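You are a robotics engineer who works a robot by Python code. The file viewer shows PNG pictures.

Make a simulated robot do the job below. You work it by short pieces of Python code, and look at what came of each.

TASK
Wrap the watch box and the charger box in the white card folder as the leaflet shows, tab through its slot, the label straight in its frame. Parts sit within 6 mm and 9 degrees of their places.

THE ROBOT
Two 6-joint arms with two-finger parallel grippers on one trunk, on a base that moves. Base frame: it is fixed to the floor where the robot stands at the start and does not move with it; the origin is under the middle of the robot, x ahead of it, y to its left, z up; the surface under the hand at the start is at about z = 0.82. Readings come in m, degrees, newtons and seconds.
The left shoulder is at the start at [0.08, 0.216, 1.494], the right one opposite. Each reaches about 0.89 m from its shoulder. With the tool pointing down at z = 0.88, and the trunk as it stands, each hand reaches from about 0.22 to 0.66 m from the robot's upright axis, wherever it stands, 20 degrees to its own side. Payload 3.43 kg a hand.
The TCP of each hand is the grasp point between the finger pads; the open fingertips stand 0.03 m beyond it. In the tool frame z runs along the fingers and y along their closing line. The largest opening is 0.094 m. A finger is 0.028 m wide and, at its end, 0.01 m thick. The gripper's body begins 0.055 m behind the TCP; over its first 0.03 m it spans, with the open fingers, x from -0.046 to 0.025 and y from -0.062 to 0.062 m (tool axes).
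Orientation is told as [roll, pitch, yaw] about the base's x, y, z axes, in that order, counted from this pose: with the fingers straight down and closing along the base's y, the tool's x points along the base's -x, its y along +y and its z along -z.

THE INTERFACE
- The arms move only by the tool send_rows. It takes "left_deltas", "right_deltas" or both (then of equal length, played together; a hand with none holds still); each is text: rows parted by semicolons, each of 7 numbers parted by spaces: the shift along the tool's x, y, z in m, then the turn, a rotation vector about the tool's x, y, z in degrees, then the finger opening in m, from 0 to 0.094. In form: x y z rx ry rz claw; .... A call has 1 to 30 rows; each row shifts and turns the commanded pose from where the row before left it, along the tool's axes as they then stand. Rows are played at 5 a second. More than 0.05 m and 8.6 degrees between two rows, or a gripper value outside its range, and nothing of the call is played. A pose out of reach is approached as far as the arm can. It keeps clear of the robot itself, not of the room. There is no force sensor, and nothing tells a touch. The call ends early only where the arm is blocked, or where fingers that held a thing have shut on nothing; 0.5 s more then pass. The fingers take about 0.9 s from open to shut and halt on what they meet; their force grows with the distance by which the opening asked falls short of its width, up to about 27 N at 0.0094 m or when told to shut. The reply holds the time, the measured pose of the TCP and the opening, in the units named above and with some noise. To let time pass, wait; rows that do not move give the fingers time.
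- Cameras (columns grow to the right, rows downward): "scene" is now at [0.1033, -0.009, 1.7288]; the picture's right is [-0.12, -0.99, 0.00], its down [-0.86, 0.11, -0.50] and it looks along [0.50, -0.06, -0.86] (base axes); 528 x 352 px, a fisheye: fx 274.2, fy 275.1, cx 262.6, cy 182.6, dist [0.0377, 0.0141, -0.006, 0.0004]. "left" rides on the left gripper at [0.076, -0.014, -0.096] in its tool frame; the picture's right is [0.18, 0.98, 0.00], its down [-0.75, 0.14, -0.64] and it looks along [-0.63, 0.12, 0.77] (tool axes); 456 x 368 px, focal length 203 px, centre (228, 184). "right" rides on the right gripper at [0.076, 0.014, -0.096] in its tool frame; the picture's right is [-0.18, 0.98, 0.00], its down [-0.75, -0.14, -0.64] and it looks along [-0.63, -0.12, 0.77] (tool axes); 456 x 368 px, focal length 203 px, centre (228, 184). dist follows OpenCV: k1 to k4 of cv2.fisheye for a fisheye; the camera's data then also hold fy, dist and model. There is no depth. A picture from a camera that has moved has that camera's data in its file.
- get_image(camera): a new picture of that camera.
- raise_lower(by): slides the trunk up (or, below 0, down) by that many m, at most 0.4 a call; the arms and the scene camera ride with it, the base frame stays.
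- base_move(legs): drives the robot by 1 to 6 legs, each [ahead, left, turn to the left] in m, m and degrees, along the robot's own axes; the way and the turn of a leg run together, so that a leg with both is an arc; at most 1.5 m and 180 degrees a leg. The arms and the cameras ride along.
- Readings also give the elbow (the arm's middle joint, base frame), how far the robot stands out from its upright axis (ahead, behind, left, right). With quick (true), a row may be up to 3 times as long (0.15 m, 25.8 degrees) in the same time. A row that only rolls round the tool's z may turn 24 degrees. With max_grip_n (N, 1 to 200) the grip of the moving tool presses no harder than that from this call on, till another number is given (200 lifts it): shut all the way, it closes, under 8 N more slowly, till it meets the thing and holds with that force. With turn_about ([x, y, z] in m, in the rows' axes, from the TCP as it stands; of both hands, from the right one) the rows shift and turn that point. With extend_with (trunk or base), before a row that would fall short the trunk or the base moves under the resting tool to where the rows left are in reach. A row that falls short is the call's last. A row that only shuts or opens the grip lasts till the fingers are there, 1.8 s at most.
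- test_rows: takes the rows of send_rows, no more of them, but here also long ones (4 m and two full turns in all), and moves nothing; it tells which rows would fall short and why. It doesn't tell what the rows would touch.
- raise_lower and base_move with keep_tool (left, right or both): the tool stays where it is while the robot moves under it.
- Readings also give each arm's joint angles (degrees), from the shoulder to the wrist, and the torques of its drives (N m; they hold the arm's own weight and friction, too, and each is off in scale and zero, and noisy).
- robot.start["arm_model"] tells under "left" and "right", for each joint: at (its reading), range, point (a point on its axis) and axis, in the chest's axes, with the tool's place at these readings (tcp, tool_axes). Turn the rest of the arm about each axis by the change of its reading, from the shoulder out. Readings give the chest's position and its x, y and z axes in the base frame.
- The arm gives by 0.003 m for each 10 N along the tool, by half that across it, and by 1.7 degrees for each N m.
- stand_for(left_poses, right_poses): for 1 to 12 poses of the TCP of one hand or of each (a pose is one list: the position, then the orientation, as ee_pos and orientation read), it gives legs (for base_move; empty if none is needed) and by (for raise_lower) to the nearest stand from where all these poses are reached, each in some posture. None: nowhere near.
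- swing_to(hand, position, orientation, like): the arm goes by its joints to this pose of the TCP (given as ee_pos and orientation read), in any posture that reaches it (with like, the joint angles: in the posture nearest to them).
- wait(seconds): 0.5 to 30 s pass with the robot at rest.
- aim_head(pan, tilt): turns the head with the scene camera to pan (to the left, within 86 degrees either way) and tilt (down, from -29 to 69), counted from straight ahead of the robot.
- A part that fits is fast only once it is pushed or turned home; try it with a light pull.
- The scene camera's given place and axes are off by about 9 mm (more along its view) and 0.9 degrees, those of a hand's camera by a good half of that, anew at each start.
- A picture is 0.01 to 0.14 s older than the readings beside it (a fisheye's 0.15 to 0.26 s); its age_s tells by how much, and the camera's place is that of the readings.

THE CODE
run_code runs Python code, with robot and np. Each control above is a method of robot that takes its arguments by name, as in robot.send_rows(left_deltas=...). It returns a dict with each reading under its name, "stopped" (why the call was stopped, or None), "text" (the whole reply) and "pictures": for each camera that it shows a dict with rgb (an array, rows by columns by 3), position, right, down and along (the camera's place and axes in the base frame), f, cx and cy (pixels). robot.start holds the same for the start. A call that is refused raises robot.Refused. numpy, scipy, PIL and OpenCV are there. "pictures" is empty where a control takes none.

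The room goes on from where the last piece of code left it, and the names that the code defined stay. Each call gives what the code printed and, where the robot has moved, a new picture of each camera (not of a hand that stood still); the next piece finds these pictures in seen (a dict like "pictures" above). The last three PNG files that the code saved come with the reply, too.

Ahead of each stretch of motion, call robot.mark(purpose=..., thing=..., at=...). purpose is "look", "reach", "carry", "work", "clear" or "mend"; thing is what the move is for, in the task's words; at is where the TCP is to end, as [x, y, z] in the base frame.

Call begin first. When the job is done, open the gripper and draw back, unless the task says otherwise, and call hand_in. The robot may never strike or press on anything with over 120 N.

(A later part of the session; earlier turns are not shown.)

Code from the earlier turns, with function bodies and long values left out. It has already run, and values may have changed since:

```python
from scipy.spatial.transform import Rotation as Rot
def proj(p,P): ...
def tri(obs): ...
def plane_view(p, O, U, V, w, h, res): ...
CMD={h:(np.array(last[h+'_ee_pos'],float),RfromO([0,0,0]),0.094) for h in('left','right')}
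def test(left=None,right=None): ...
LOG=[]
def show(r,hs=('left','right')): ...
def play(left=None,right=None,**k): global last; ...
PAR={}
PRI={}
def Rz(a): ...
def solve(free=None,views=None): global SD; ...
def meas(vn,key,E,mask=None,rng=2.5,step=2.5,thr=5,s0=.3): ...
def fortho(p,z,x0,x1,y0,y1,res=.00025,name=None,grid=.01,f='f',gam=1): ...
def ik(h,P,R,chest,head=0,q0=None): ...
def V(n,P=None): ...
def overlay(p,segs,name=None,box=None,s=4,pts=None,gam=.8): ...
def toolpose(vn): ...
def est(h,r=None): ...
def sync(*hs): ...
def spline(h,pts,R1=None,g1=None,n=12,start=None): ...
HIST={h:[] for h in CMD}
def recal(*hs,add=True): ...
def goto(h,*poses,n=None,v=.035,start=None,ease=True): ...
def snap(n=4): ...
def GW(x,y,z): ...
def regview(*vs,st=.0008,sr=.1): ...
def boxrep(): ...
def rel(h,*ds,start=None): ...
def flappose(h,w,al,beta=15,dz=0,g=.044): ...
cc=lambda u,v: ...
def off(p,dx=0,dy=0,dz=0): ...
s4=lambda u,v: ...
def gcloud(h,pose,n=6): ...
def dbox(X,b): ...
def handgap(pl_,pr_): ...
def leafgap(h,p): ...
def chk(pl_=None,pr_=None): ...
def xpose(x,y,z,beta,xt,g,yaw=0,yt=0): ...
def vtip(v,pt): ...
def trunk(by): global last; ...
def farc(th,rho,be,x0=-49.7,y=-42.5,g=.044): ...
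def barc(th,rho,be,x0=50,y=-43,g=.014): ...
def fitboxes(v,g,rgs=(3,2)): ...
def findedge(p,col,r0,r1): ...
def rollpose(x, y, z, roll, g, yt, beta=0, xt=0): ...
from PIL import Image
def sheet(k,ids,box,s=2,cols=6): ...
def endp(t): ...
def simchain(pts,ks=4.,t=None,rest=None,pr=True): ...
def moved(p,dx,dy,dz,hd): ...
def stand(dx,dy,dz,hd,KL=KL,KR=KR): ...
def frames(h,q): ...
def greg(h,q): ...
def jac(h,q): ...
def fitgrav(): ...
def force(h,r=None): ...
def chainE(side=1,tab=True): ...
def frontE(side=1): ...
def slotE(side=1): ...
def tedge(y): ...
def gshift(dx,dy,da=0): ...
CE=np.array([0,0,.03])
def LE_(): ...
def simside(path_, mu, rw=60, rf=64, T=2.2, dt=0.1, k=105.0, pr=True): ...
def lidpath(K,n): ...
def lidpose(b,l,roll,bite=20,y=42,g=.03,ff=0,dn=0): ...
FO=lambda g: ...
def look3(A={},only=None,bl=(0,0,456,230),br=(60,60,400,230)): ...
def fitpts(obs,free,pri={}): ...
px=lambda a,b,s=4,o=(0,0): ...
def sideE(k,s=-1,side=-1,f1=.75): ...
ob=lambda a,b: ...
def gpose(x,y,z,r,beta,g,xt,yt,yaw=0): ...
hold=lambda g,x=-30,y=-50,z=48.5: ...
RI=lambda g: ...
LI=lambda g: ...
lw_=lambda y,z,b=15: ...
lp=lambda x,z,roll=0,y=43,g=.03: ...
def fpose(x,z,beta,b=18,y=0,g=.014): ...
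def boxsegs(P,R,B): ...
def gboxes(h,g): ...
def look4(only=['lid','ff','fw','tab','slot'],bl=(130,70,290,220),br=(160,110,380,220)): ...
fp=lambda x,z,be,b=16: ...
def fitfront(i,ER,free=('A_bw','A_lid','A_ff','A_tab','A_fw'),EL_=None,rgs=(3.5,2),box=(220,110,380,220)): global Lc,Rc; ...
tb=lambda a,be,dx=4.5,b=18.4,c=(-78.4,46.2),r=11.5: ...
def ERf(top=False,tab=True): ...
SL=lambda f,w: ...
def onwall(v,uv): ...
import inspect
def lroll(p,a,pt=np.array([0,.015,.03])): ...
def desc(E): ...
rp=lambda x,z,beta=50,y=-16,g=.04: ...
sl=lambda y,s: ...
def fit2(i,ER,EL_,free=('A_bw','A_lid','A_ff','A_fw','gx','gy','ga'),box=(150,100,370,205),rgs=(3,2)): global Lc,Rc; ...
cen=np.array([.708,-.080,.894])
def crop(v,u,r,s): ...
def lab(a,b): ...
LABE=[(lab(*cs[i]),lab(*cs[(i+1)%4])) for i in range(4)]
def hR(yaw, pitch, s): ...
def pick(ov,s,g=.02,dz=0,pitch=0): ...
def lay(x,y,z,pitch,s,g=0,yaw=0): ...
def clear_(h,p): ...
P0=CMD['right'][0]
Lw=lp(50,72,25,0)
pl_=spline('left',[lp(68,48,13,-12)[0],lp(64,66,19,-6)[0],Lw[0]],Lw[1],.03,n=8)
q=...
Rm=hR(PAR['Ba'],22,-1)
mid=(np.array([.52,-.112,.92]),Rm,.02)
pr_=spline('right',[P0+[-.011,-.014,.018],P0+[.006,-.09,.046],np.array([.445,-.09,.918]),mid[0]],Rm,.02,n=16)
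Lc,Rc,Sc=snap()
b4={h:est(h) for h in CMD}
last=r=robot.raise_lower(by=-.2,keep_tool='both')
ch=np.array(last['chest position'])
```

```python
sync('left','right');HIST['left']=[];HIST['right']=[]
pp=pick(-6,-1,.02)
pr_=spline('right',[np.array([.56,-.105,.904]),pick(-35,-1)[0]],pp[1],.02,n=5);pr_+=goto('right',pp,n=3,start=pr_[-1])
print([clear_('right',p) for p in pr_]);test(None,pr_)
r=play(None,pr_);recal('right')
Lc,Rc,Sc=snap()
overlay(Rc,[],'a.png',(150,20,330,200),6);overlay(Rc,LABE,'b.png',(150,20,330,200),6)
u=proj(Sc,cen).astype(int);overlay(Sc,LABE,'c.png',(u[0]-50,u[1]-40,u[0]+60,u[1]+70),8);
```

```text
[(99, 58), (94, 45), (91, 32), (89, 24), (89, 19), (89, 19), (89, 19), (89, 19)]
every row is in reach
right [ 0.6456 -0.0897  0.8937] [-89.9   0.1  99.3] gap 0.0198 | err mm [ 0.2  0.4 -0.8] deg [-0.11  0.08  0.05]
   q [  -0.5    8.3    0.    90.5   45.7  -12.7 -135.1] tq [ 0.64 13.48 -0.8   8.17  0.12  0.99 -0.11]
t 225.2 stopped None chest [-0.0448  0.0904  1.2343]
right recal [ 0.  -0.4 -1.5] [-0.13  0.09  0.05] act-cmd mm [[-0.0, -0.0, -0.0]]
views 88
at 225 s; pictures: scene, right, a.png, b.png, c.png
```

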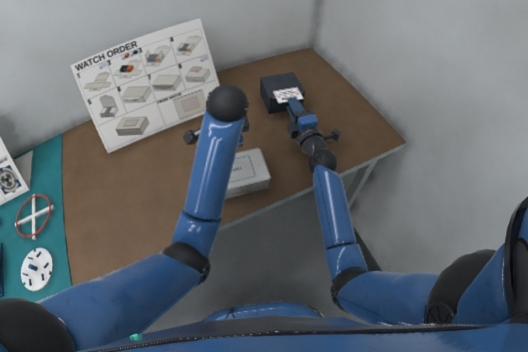

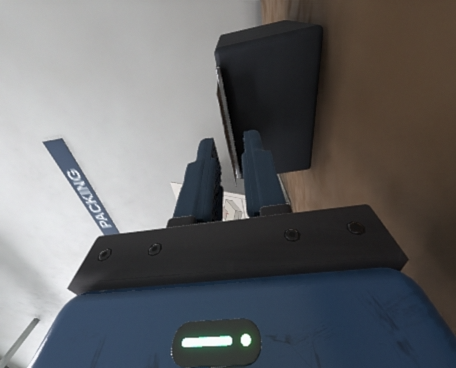

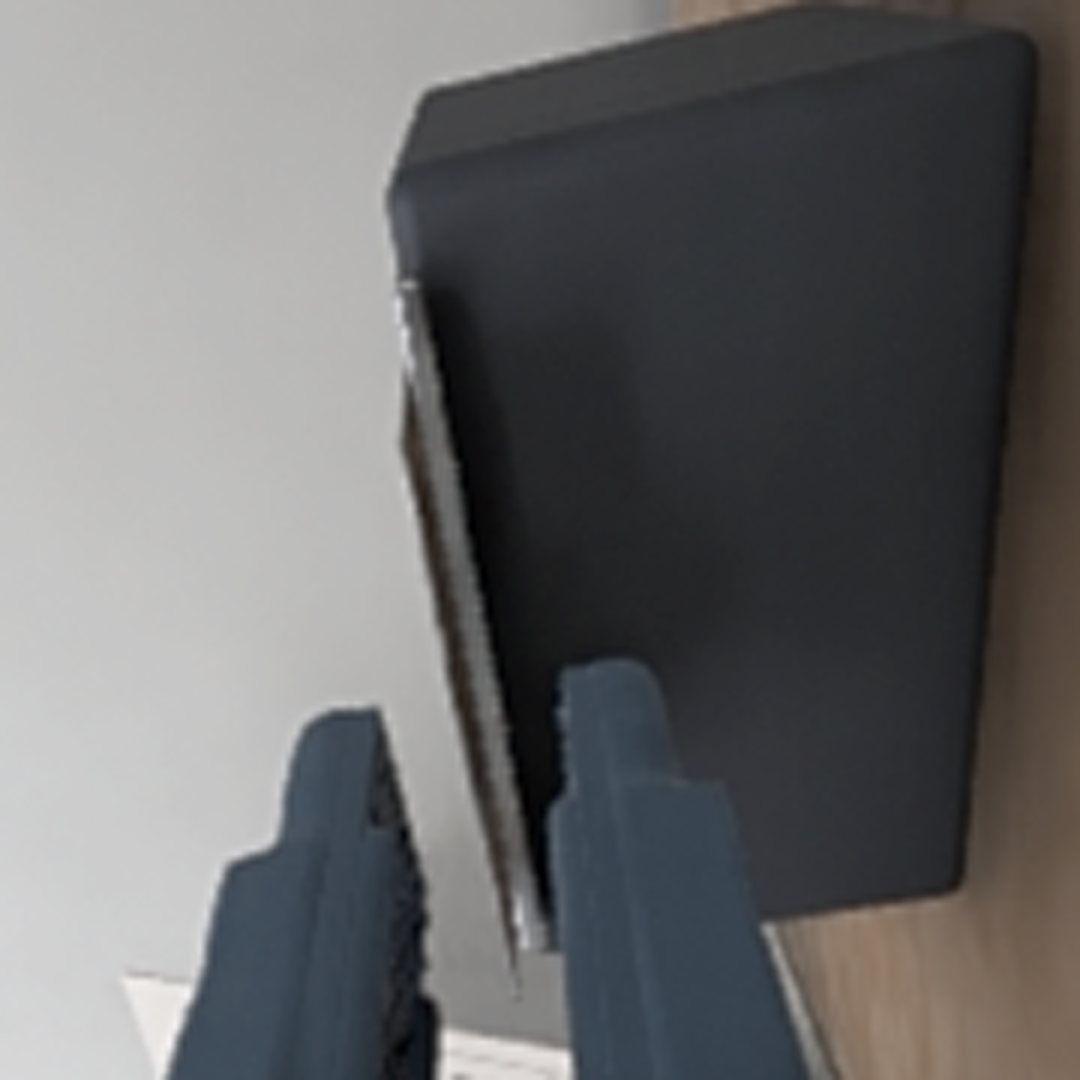

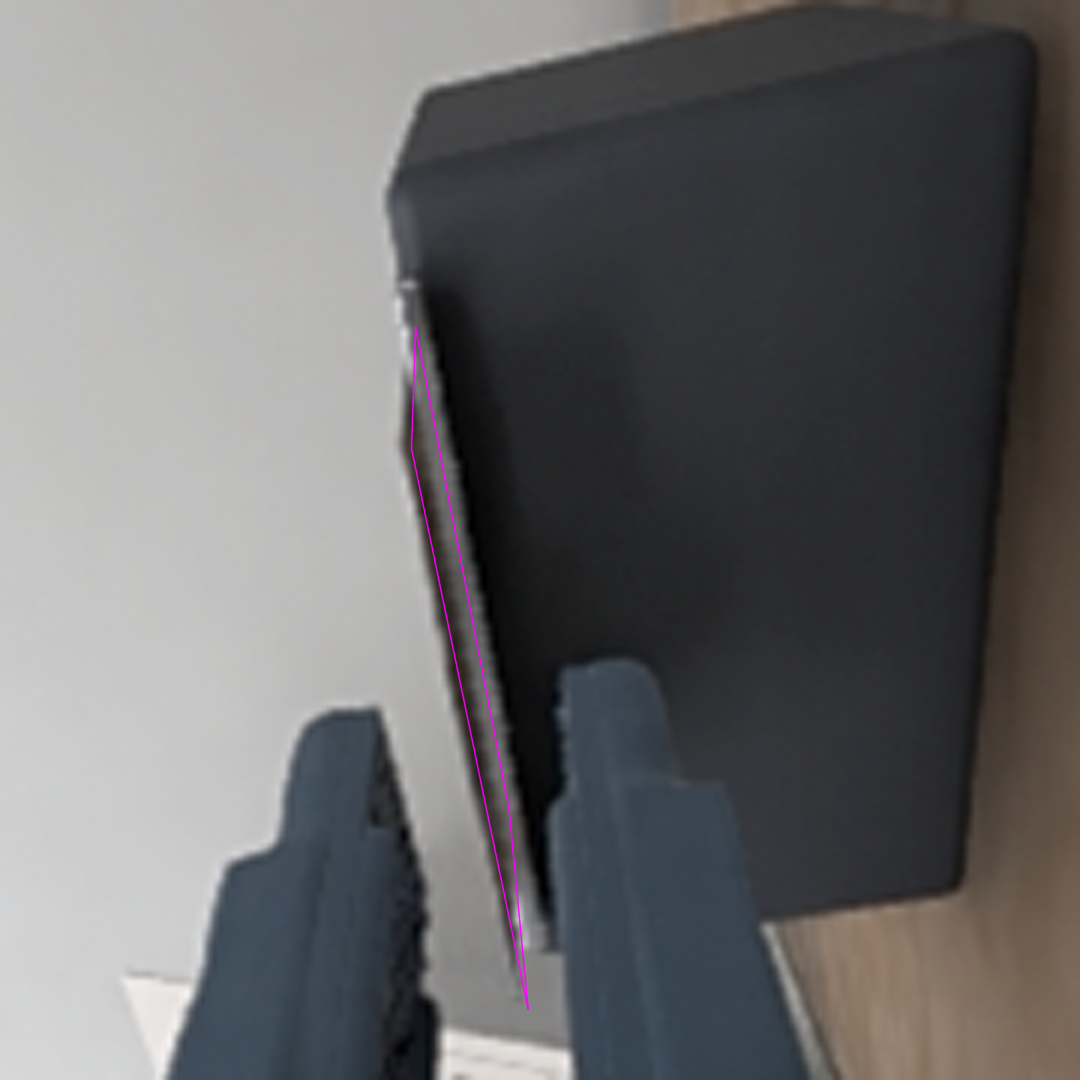

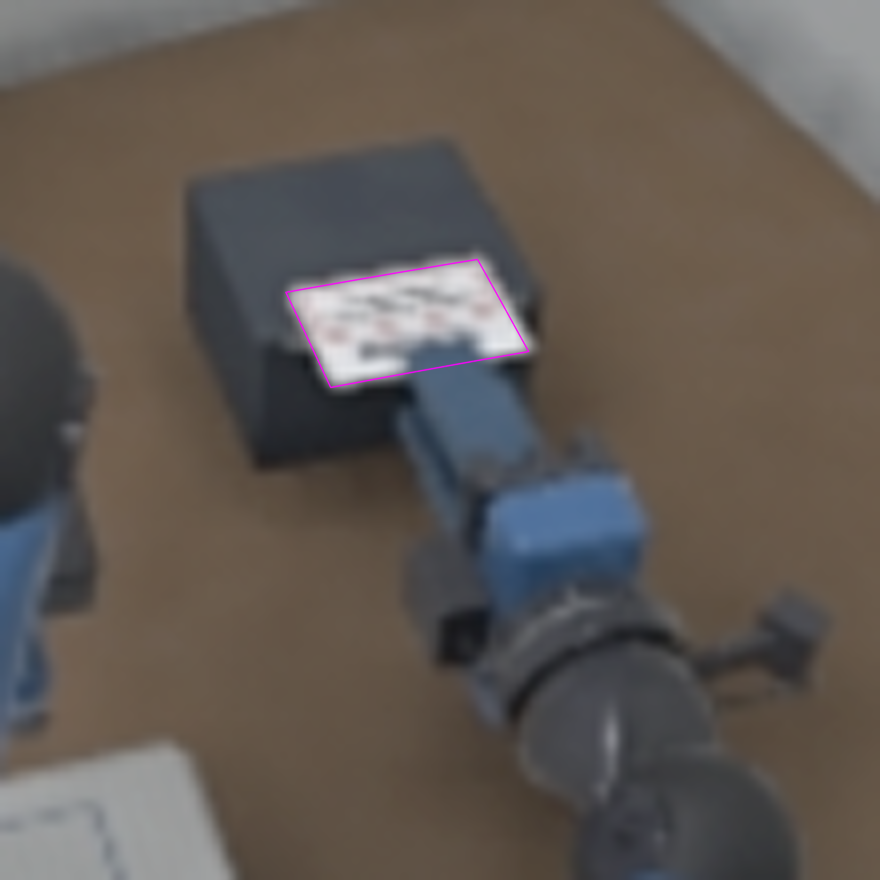

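```python
P,R=toolpose('R88')
print([((proj(Rc,P+R@[.014,s*.0099,.03])-[150,20]+.5)*6).round() for s in(-1,1)])
print('label edge in tool',(R.T@(lab(-1,0)(PAR)+[0,0,.001]-P)*1000).round(1))
pp=pick(13,-1,.014,1)
pr_=goto('right',pp,n=4)
robot.mark(purpose='reach',thing='label',at=pp[0].tolist())
r=play(None,pr_)
Lc,Rc,Sc=snap();P,R=toolpose('R89');print('label edge in tool',(R.T@(lab(-1,0)(PAR)+[0,0,.001]-P)*1000).round(1))
MID=[(P+R@[.04,0,.017],P+R@[-.04,0,.017])]+[(P+R@[.014,s*.007,.03],P+R@[.014,s*.007,.005]) for s in(-1,1)]
overlay(Rc,[],'a.png',(170,50,310,220),6);overlay(Rc,MID,'b.png',(170,50,310,220),6);
```

```text
[array([387., 702.]), array([556., 673.])]
label edge in tool [-0.8 -2.6 35.5]
right [ 0.6639 -0.0867  0.8952] [-89.9  -0.3  99.3] gap 0.0138 | err mm [-0.2  0.3 -0.3] deg [0.28 0.15 0.05]
   q [  -1.1   11.5    0.    86.8   45.8  -11.8 -134.7] tq [ 0.1  14.63 -0.85  8.36  0.1   1.03 -0.04]
t 226.2 stopped None chest [-0.0447  0.0905  1.2343]
views 89
label edge in tool [-0.4  0.5 15.1]
at 226 s; pictures: scene, right, a.png, b.png
```

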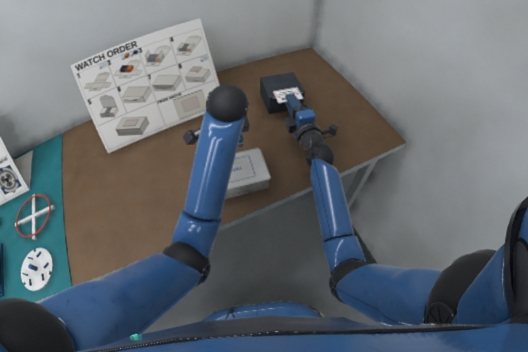

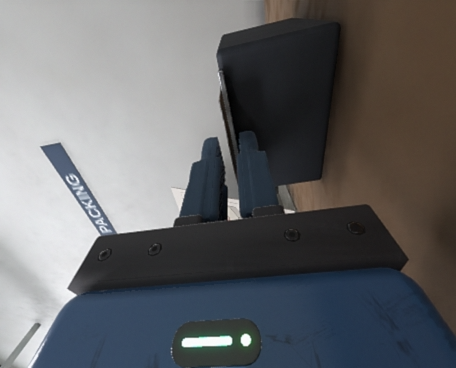

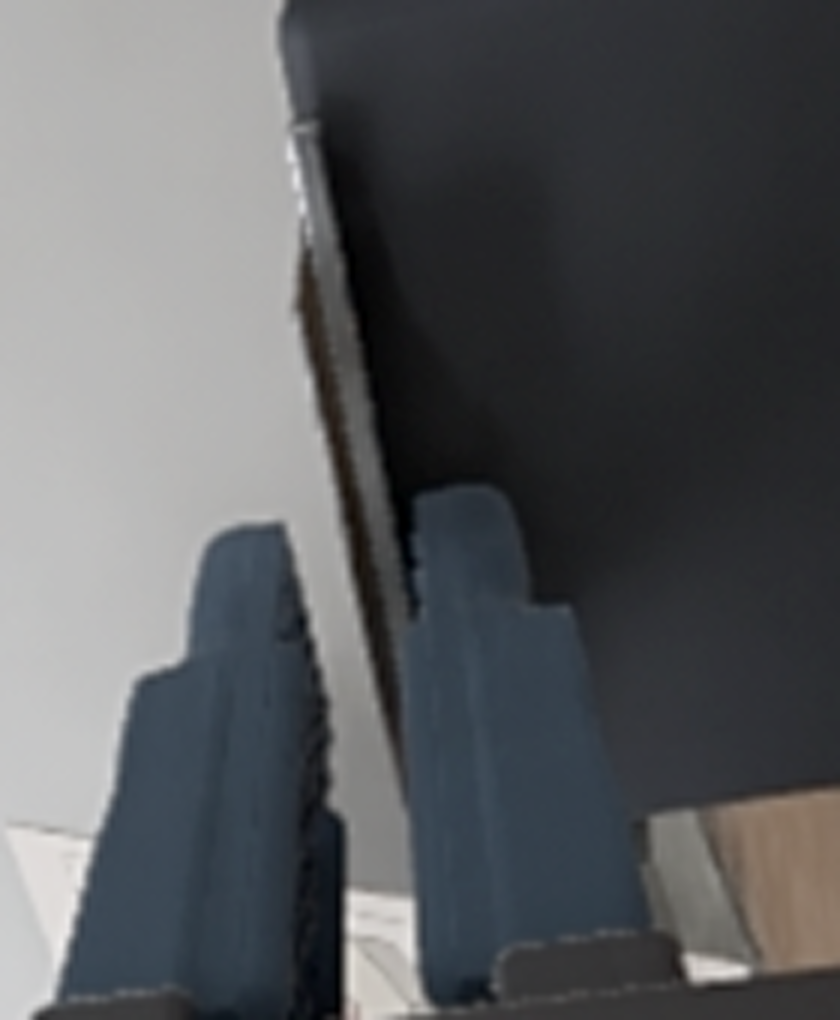

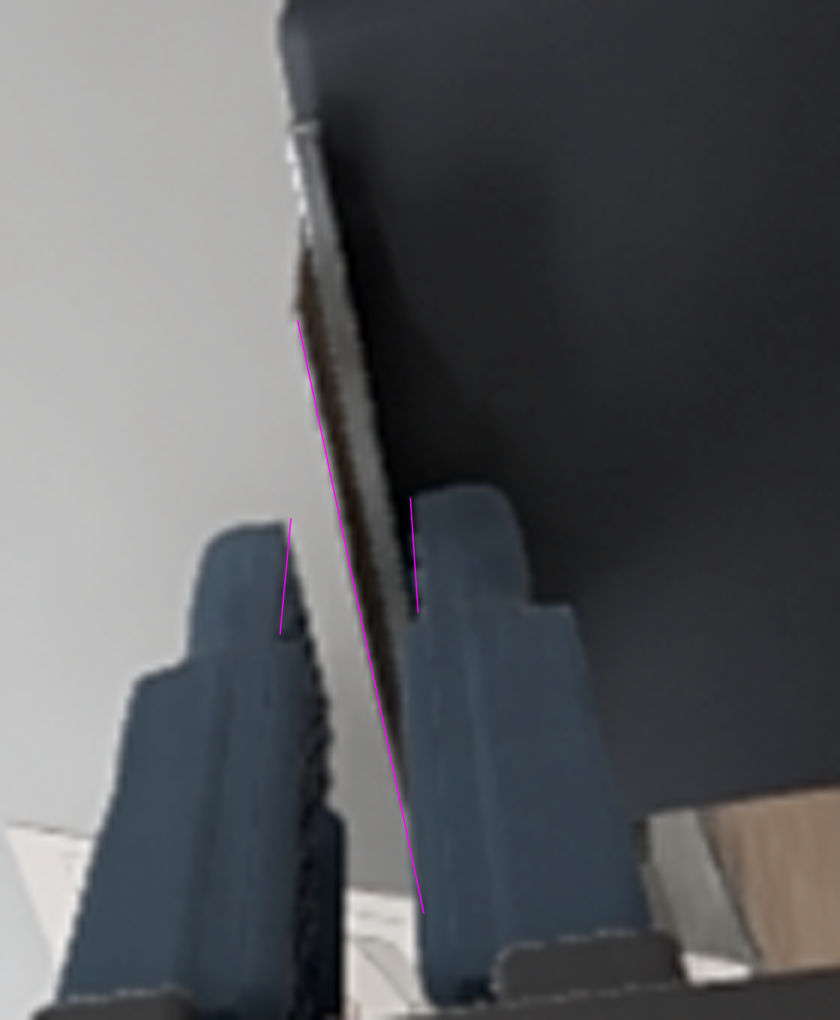

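```python
r=play(None,rel('right',(0,0,0,0.0)));print(force('right'))
Lc,Rc,Sc=snap()
overlay(Rc,[],'a.png',(170,50,310,220),6);u=proj(Sc,cen).astype(int);overlay(Sc,LABE,'c.png',(u[0]-50,u[1]-40,u[0]+60,u[1]+70),8);
```

```text
right [ 0.6637 -0.0868  0.895 ] [-89.9  -0.1  99.2] gap 0.0003 | err mm [-0.4  0.2 -0.5] deg [ 0.08  0.11 -0.05]
   q [  -1.1   11.5    0.    86.8   45.7  -11.8 -134.9] tq [ 0.39 14.72 -0.76  8.25  0.4   1.35  0.05]
t 226.8 stopped None chest [-0.0449  0.0905  1.2343]
[ 7.2 -3.9 -1.9]
views 90
at 227 s; pictures: scene, right, a.png, c.png
```

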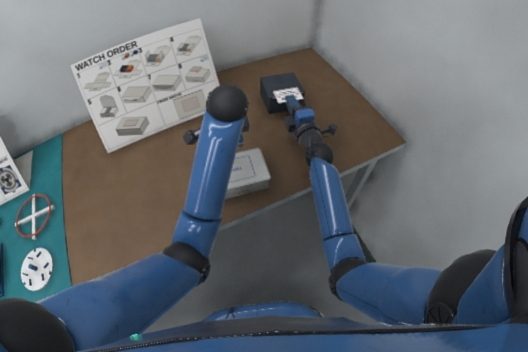

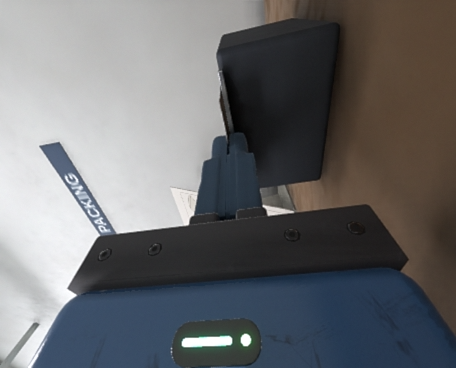

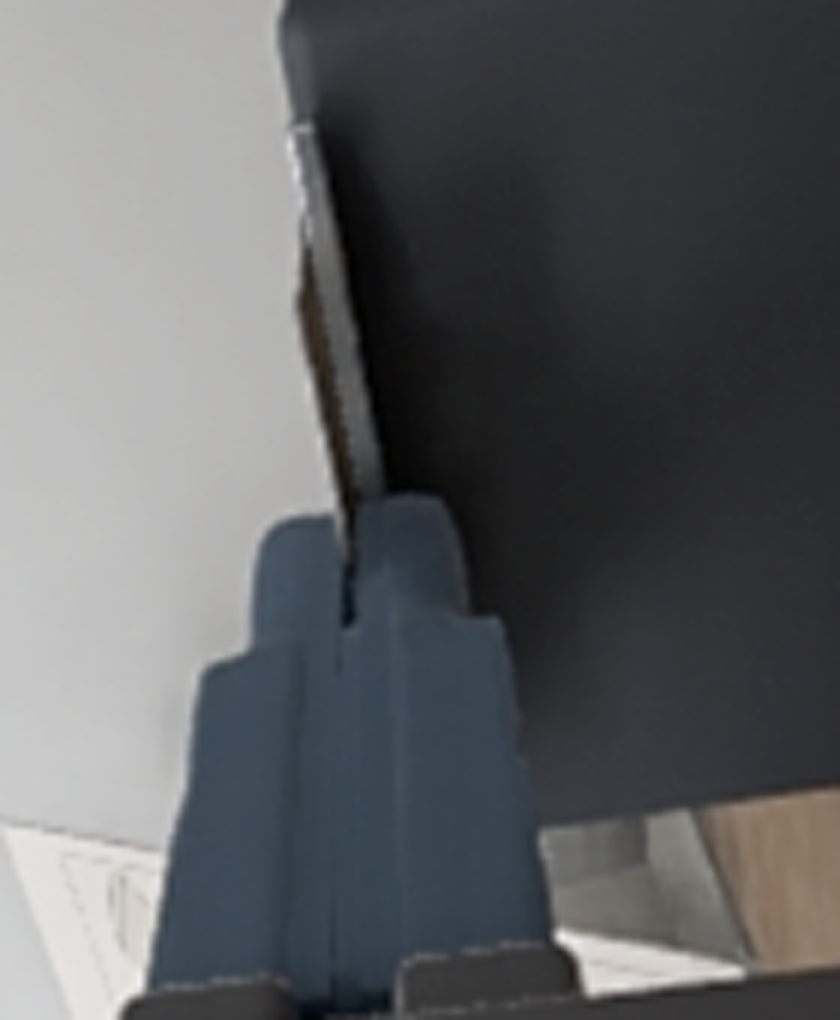

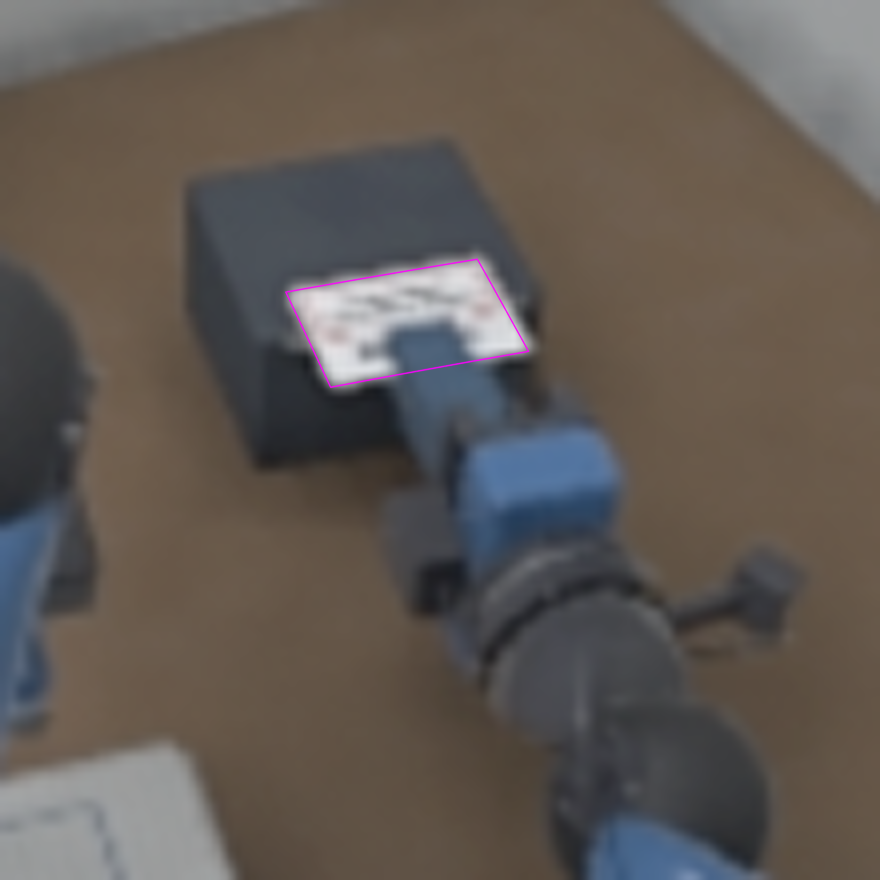

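```python
robot.mark(purpose='carry',thing='label',at=lay(-14,0,60,17,-1)[0].tolist())
r=play(None,rel('right',(-1,0,.5),(-2,0,1.2),(-3,0,1.8),(-4,0,2.2),(-5,0,2.3)));print(force('right'))
Lc,Rc,Sc=snap()
overlay(Rc,LABE,'a.png',(150,20,350,200),5);u=proj(Sc,cen).astype(int);overlay(Sc,LABE,'c.png',(u[0]-50,u[1]-40,u[0]+60,u[1]+70),8);
```

```text
right [ 0.6538 -0.0873  0.896 ] [-88.7  -0.1  99.5] gap 0.0003 | err mm [ 4.5  2.  -7.5] deg [-0.11  1.3   0.25]
   q [  -0.8    9.5    0.    90.5   39.5  -14.3 -128.7] tq [ 1.15 17.46 -0.34 13.66  0.63  3.18  0.1 ]
t 228.3 stopped None chest [-0.0415  0.0902  1.2349]
[-2.4 -5.   8.1]
views 91
at 228 s; pictures: scene, right, a.png, c.png
```

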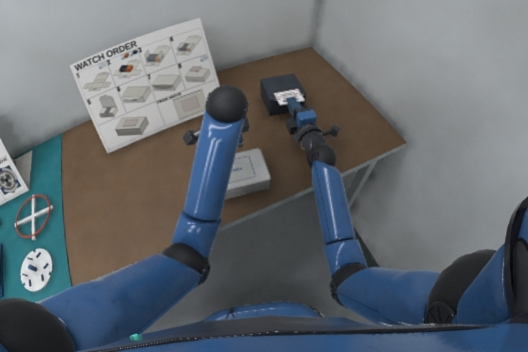

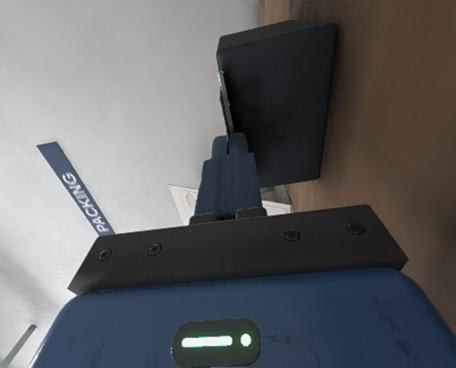

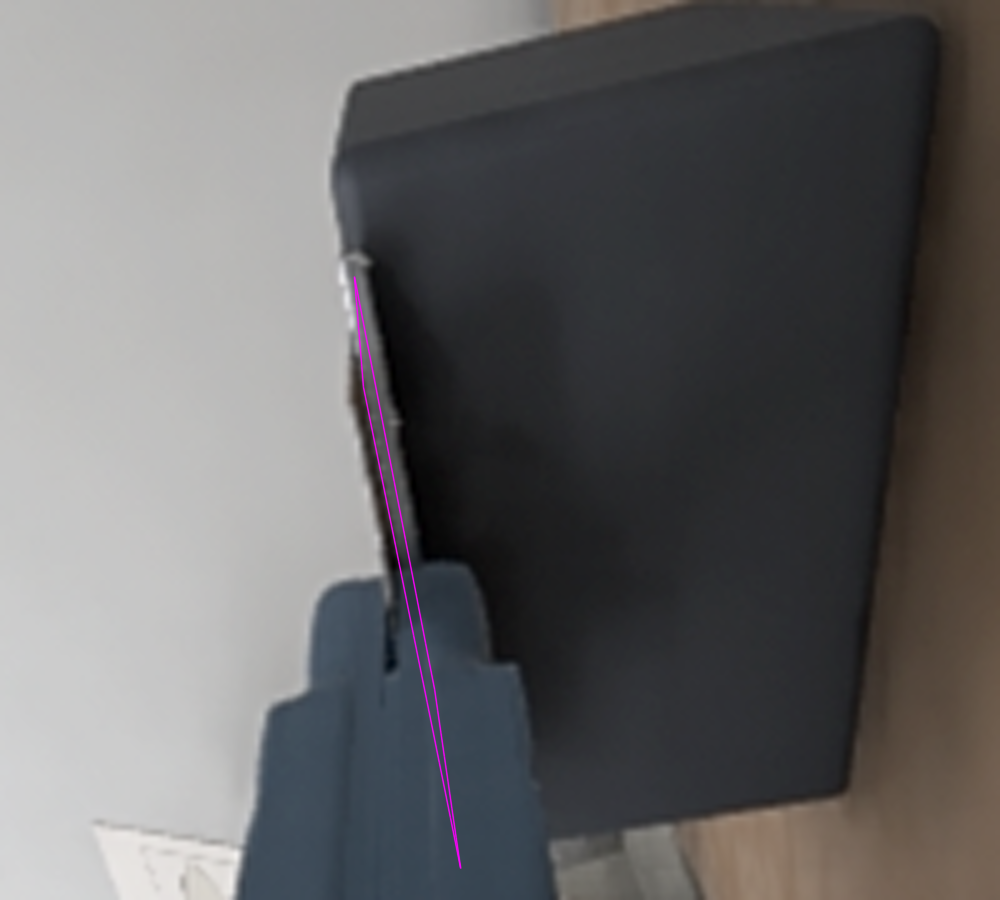

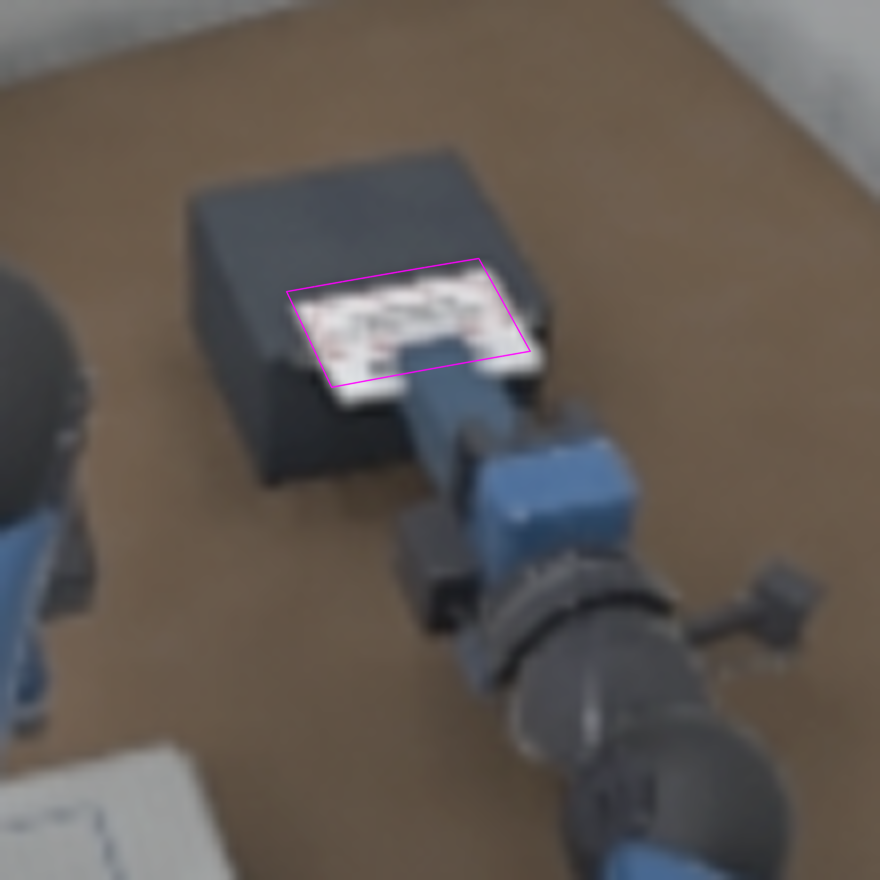

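```python
print([(round(l[1]['time']),h[0],l[1][h+'_finger_gap']) for l in LOG for h in('left','right') if l[0][h][2]<.004][-60:])
for n in('L45','L47','R0','R11'):
    PAR['hx'],PAR['hy'],PAR['ha']=PAR['Bx'],PAR['By'],PAR['Ba']
ims=[fortho(V(n),.072,-.04,.04,-.07,.07,.0002,None,.01,'h',.7) for n in('L45','L47','R0','R11')]
Image.fromarray(np.vstack([np.hstack([np.array(i) for i in ims[k:k+2]]) for k in(0,2)])).save('a.png')
Image.fromarray(np.hstack([overlay(V(n),[],None,(200,55,260,175),8,gam=.55) for n in('R89','R90','R91')])).save('b.png')
```

```text
[(13, 'l', 0.0528), (13, 'r', 0.0789), (19, 'l', 0.053), (19, 'r', 0.0788), (20, 'l', 0.0531), (20, 'r', 0.0788), (21, 'r', 0.0788), (25, 'r', 0.0788), (26, 'r', 0.0788), (59, 'r', 0.0794), (61, 'r', 0.0793), (227, 'r', 0.0003), (228, 'r', 0.0003)]
at 228 s; pictures: a.png, b.png
```

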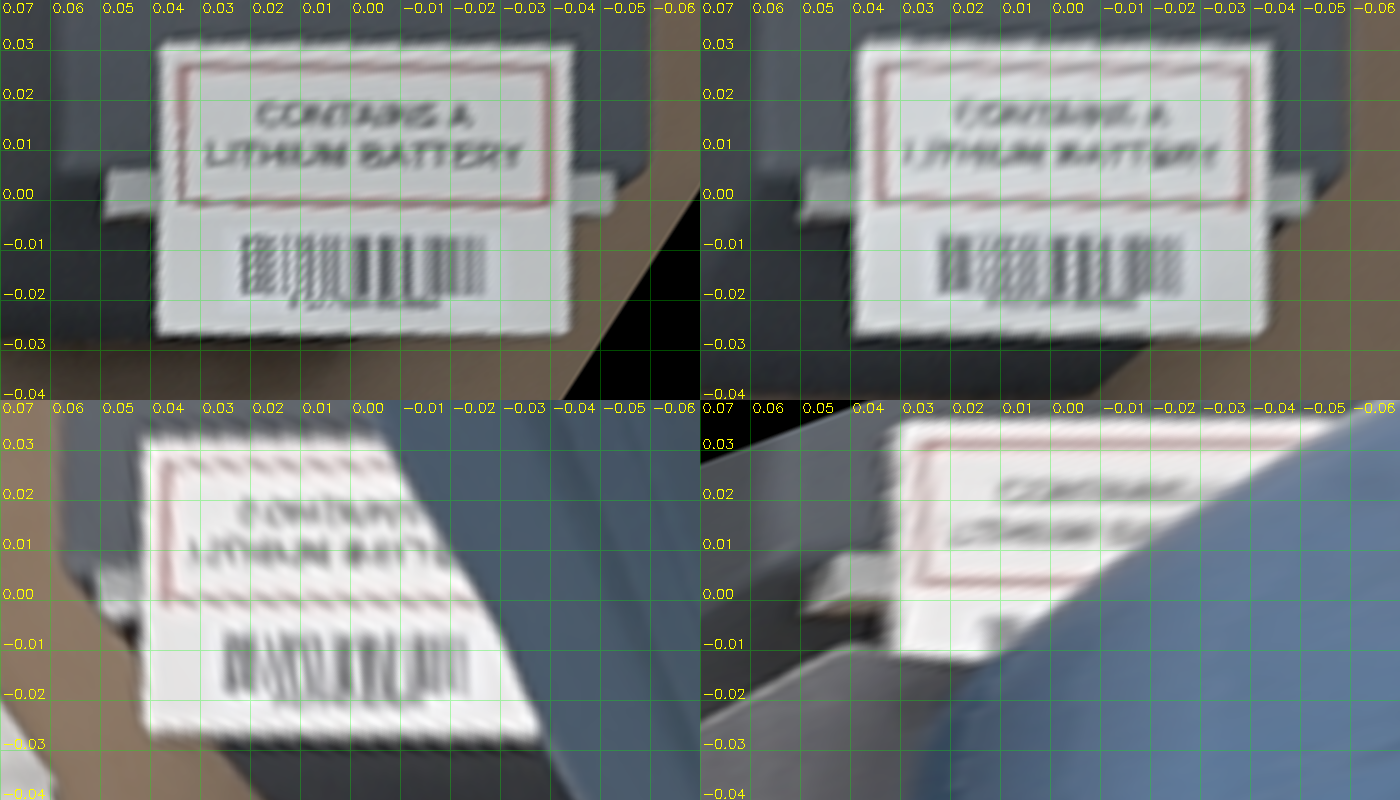

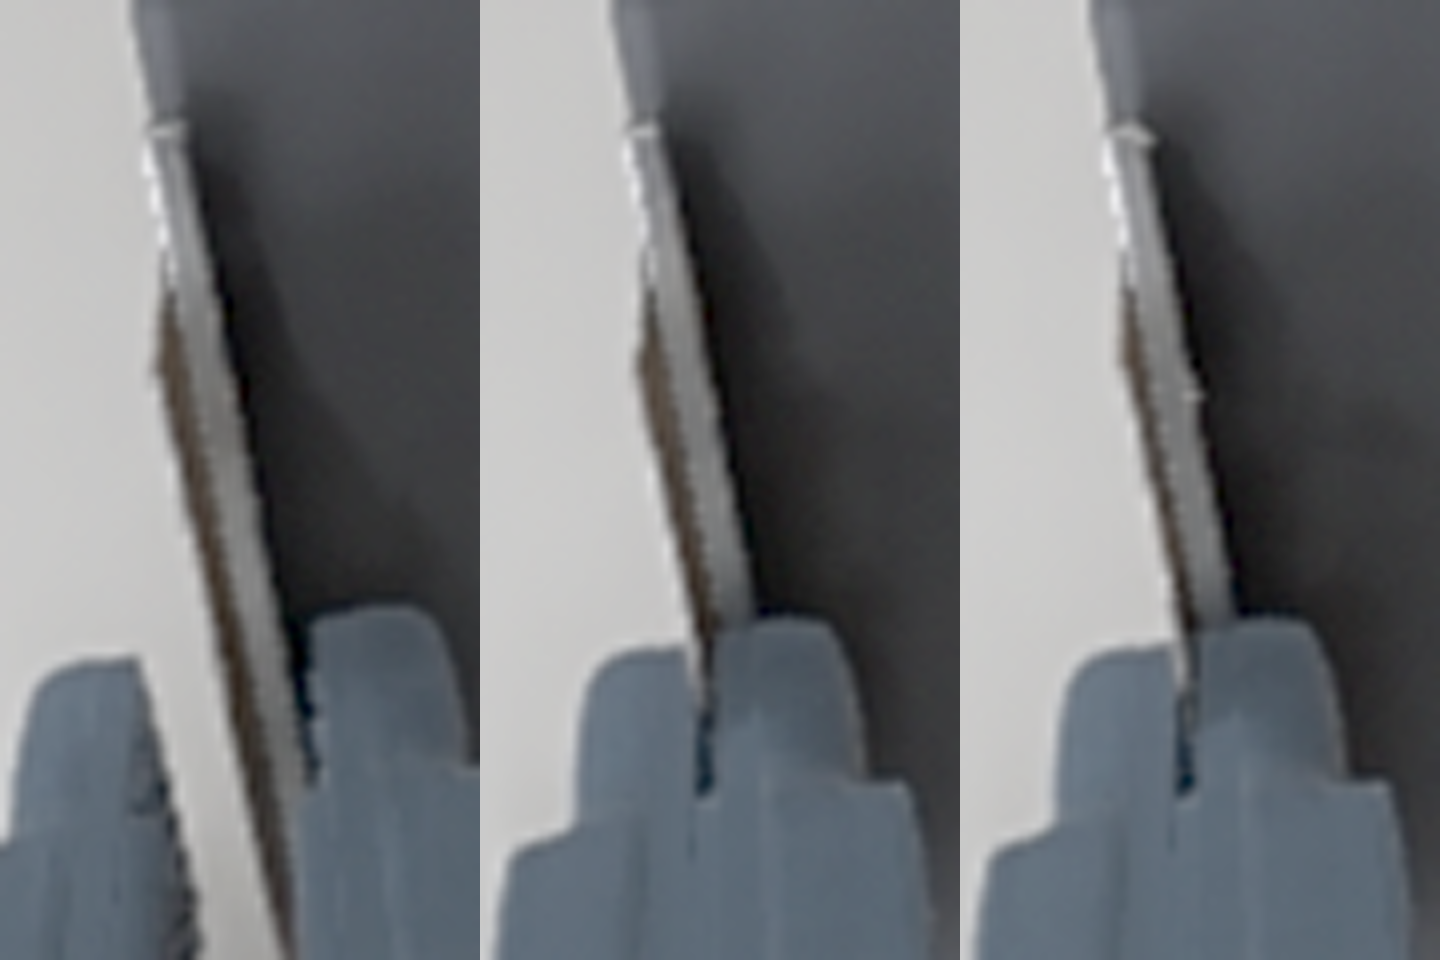

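```python
last=r=robot.wait(seconds=1);show(r,['right']);print(force('right'))
Lc,Rc,Sc=snap()
Image.fromarray(np.hstack([overlay(V(n),[],None,(200,15,345,190),4,gam=.55) for n in('R90','R91','R92')])).save('b.png')
```

```text
right [ 0.6537 -0.0874  0.896 ] [-88.8  -0.1  99.5] gap 0.0003 | err mm [ 4.4  1.9 -7.5] deg [-0.1   1.2   0.25]
   q [  -0.8    9.5    0.    90.5   39.7  -14.3 -128.9] tq [ 1.07 18.06 -0.61 13.71  0.65  3.19  0.13]
t 229.3 stopped None chest [-0.0415  0.0902  1.2349]
[-0.8 -5.   8.2]
views 92
at 229 s; pictures: scene, b.png
```

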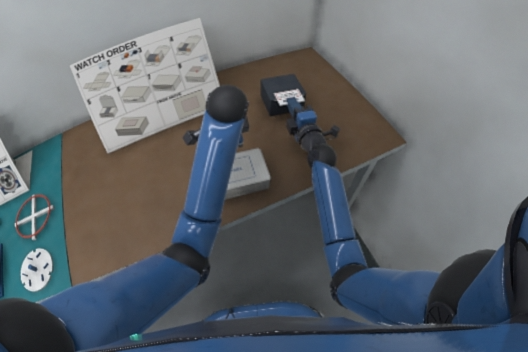

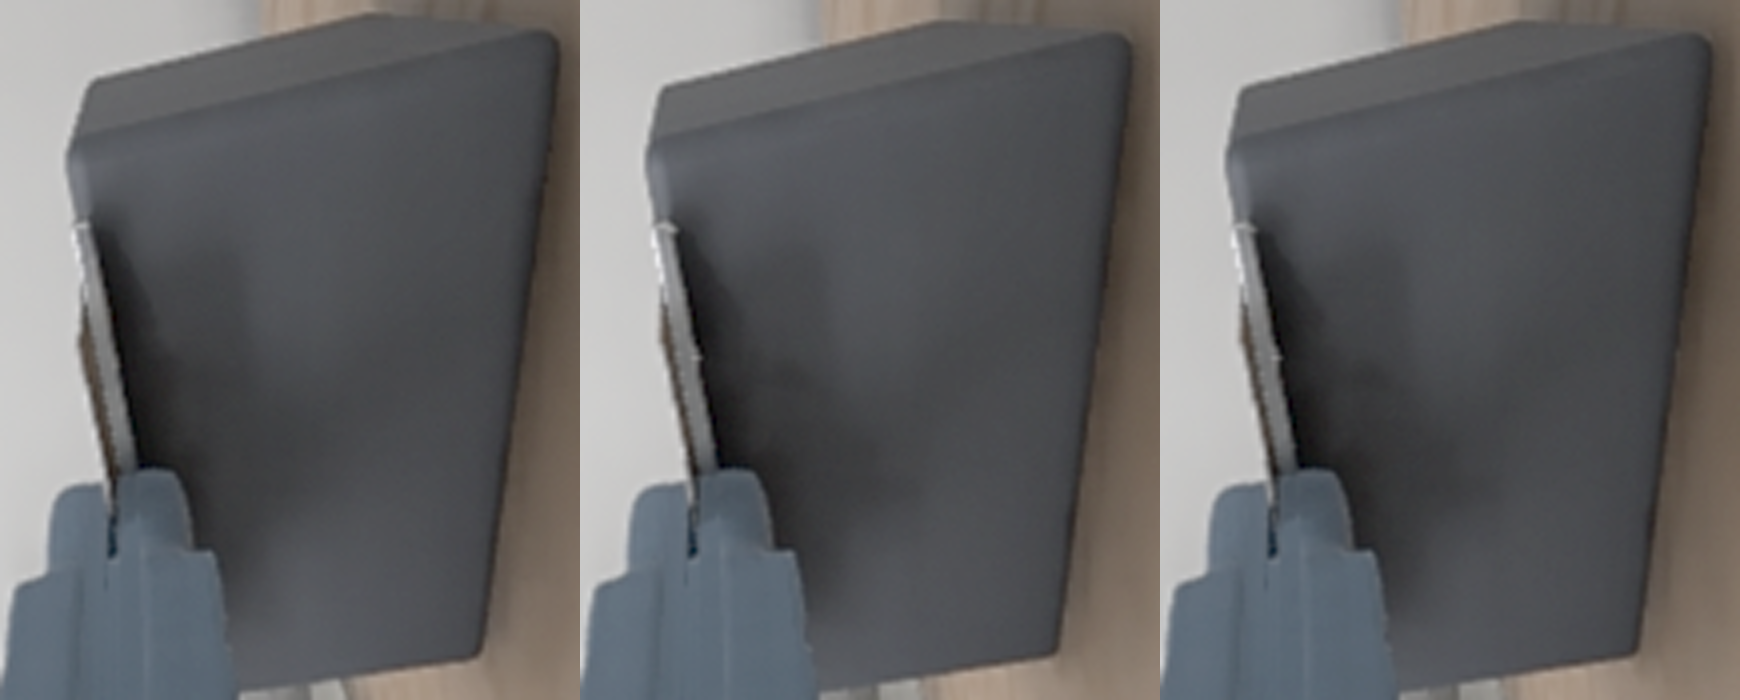

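```python
Sc=V('S92');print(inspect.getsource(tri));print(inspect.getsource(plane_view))
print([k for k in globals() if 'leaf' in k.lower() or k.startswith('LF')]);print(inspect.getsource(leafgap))
overlay(Sc,[],'a.png',(60,10,240,160),7);
```

```text
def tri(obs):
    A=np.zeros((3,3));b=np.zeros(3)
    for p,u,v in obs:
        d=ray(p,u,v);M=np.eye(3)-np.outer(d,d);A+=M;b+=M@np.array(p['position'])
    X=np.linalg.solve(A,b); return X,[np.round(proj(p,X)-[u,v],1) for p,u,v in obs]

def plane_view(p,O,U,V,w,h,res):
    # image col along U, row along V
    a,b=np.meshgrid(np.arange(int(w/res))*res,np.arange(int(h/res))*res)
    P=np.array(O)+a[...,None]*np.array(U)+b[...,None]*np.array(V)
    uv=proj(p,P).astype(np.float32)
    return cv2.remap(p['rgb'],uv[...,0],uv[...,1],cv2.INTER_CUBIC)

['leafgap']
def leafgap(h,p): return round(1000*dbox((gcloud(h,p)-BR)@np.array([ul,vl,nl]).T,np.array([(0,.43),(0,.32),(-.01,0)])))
at 229 s; pictures: a.png
```

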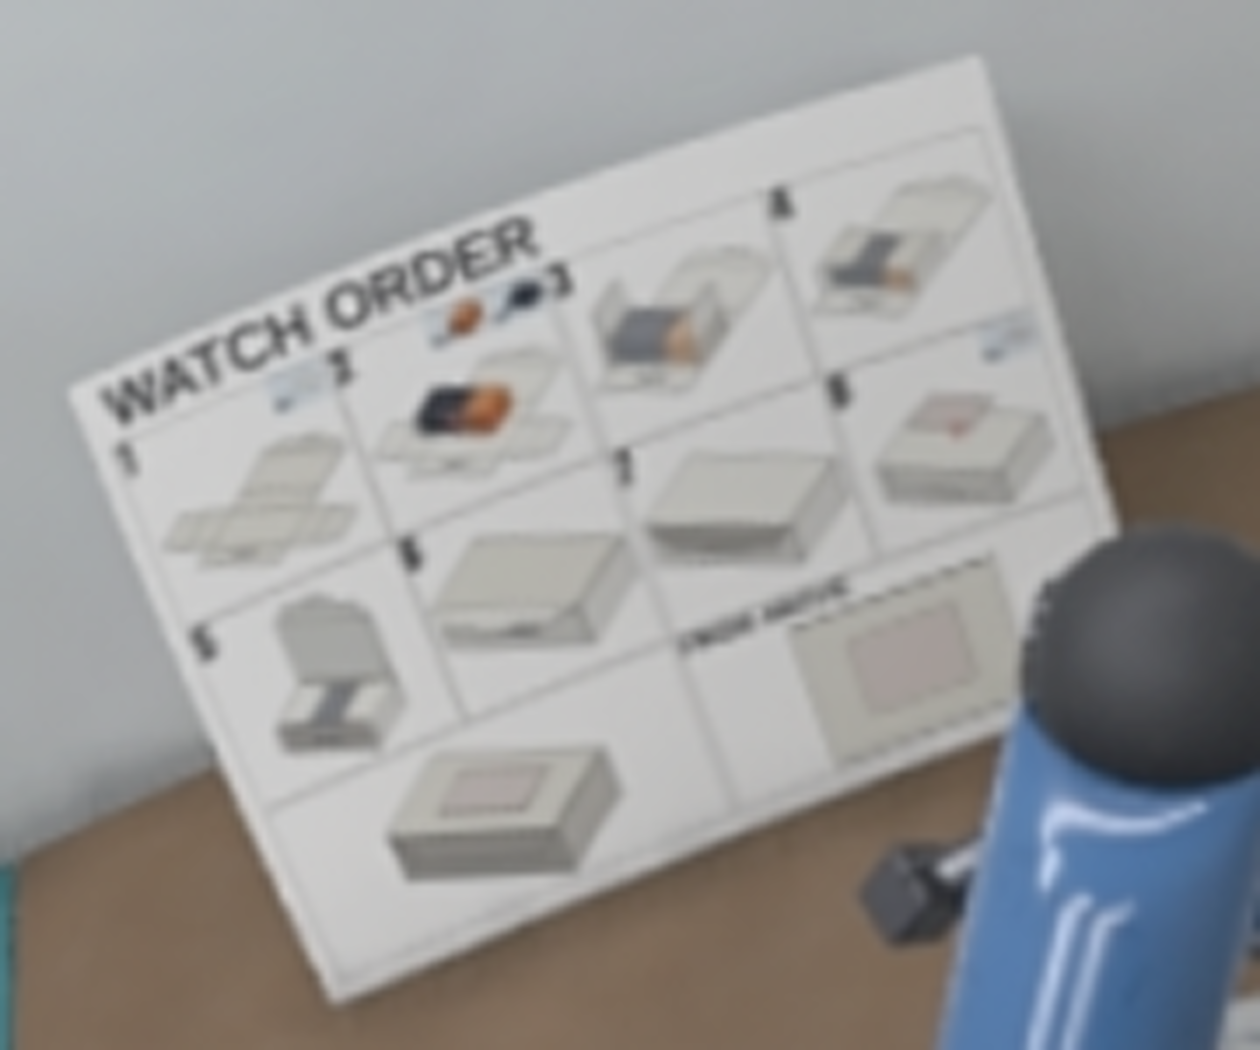

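```python
for k,v,s in(('Qx',0,.02),('Qy',0,.02),('Qz',0,.01),('Qa',0,.1),('Qp',0,.1),('Qr',0,.1),('Qf',.004,.002),('Ql',.12,.003),('Qw',.06,.002),('Qh',.072,.003)): PAR[k]=v;PRI[k]=(v,s)
B0=np.array([PAR['Bx'],PAR['By'],PAR['zt']]);A0=PAR['Ba']
def dsp(a,b,c): return lambda P:B0+Rz(A0)@(np.array([P['Qx'],P['Qy'],P['Qz']])+Rot.from_euler('xyz',[P['Qr'],P['Qp'],P['Qa']]).as_matrix()@np.array([P['Qf']+a*P['Ql'],b*P['Qw'],c*P['Qh']]))
DE=[(dsp(0,-.9,0),dsp(0,.85,0)),(dsp(0,1,.08),dsp(0,1,.55)),(dsp(.05,-1,0),dsp(.9,-1,0)),(dsp(1,-1,.1),dsp(1,-1,.9)),(dsp(.08,-1,1),dsp(.9,-1,1))]
ims=[]
for n,free in(('R90',['Qx','Qy','Qz','Qa','Qp','Qr','Ql','Qw','Qh']),('R92',['Qx','Qy','Qz','Qa','Qp','Qr'])):
    regview(n)
    if n=='R92': PAR['Qx']-=.009
    for rg in(6,3,2):
        a=meas(n,'q',DE,None,rg,step=1.5,thr=3);solve(free,[n])
    P,R=toolpose(n);print(n,{k:round(PAR[k]*(57.3 if k[1] in 'apr' else 1000),2) for k in free},'tip',(Rz(A0).T@(P+R@CE-B0)*1000).round(1))
    ims.append(overlay(V(n),DE,None,(200,10,350,195),5,a,gam=.6))
Image.fromarray(np.hstack(ims)).save('a.png')
```

```text
cost 21.6 n 159
cost 7.2 n 160
cost 3.6 n 158
R90 {'Qx': np.float64(3.48), 'Qy': np.float64(-0.19), 'Qz': np.float64(0.08), 'Qa': np.float64(-0.06), 'Qp': np.float64(0.02), 'Qr': np.float64(0.01), 'Ql': np.float64(119.37), 'Qw': np.float64(59.41), 'Qh': np.float64(73.93)} tip [-13.6   0.5  75.6]
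cost 17.3 n 157
cost 7.7 n 153
cost 3.5 n 153
R92 {'Qx': np.float64(-7.88), 'Qy': np.float64(-0.68), 'Qz': np.float64(0.12), 'Qa': np.float64(0.68), 'Qp': np.float64(0.02), 'Qr': np.float64(0.0)} tip [-25.   -0.2  75.7]
at 229 s; pictures: a.png
```

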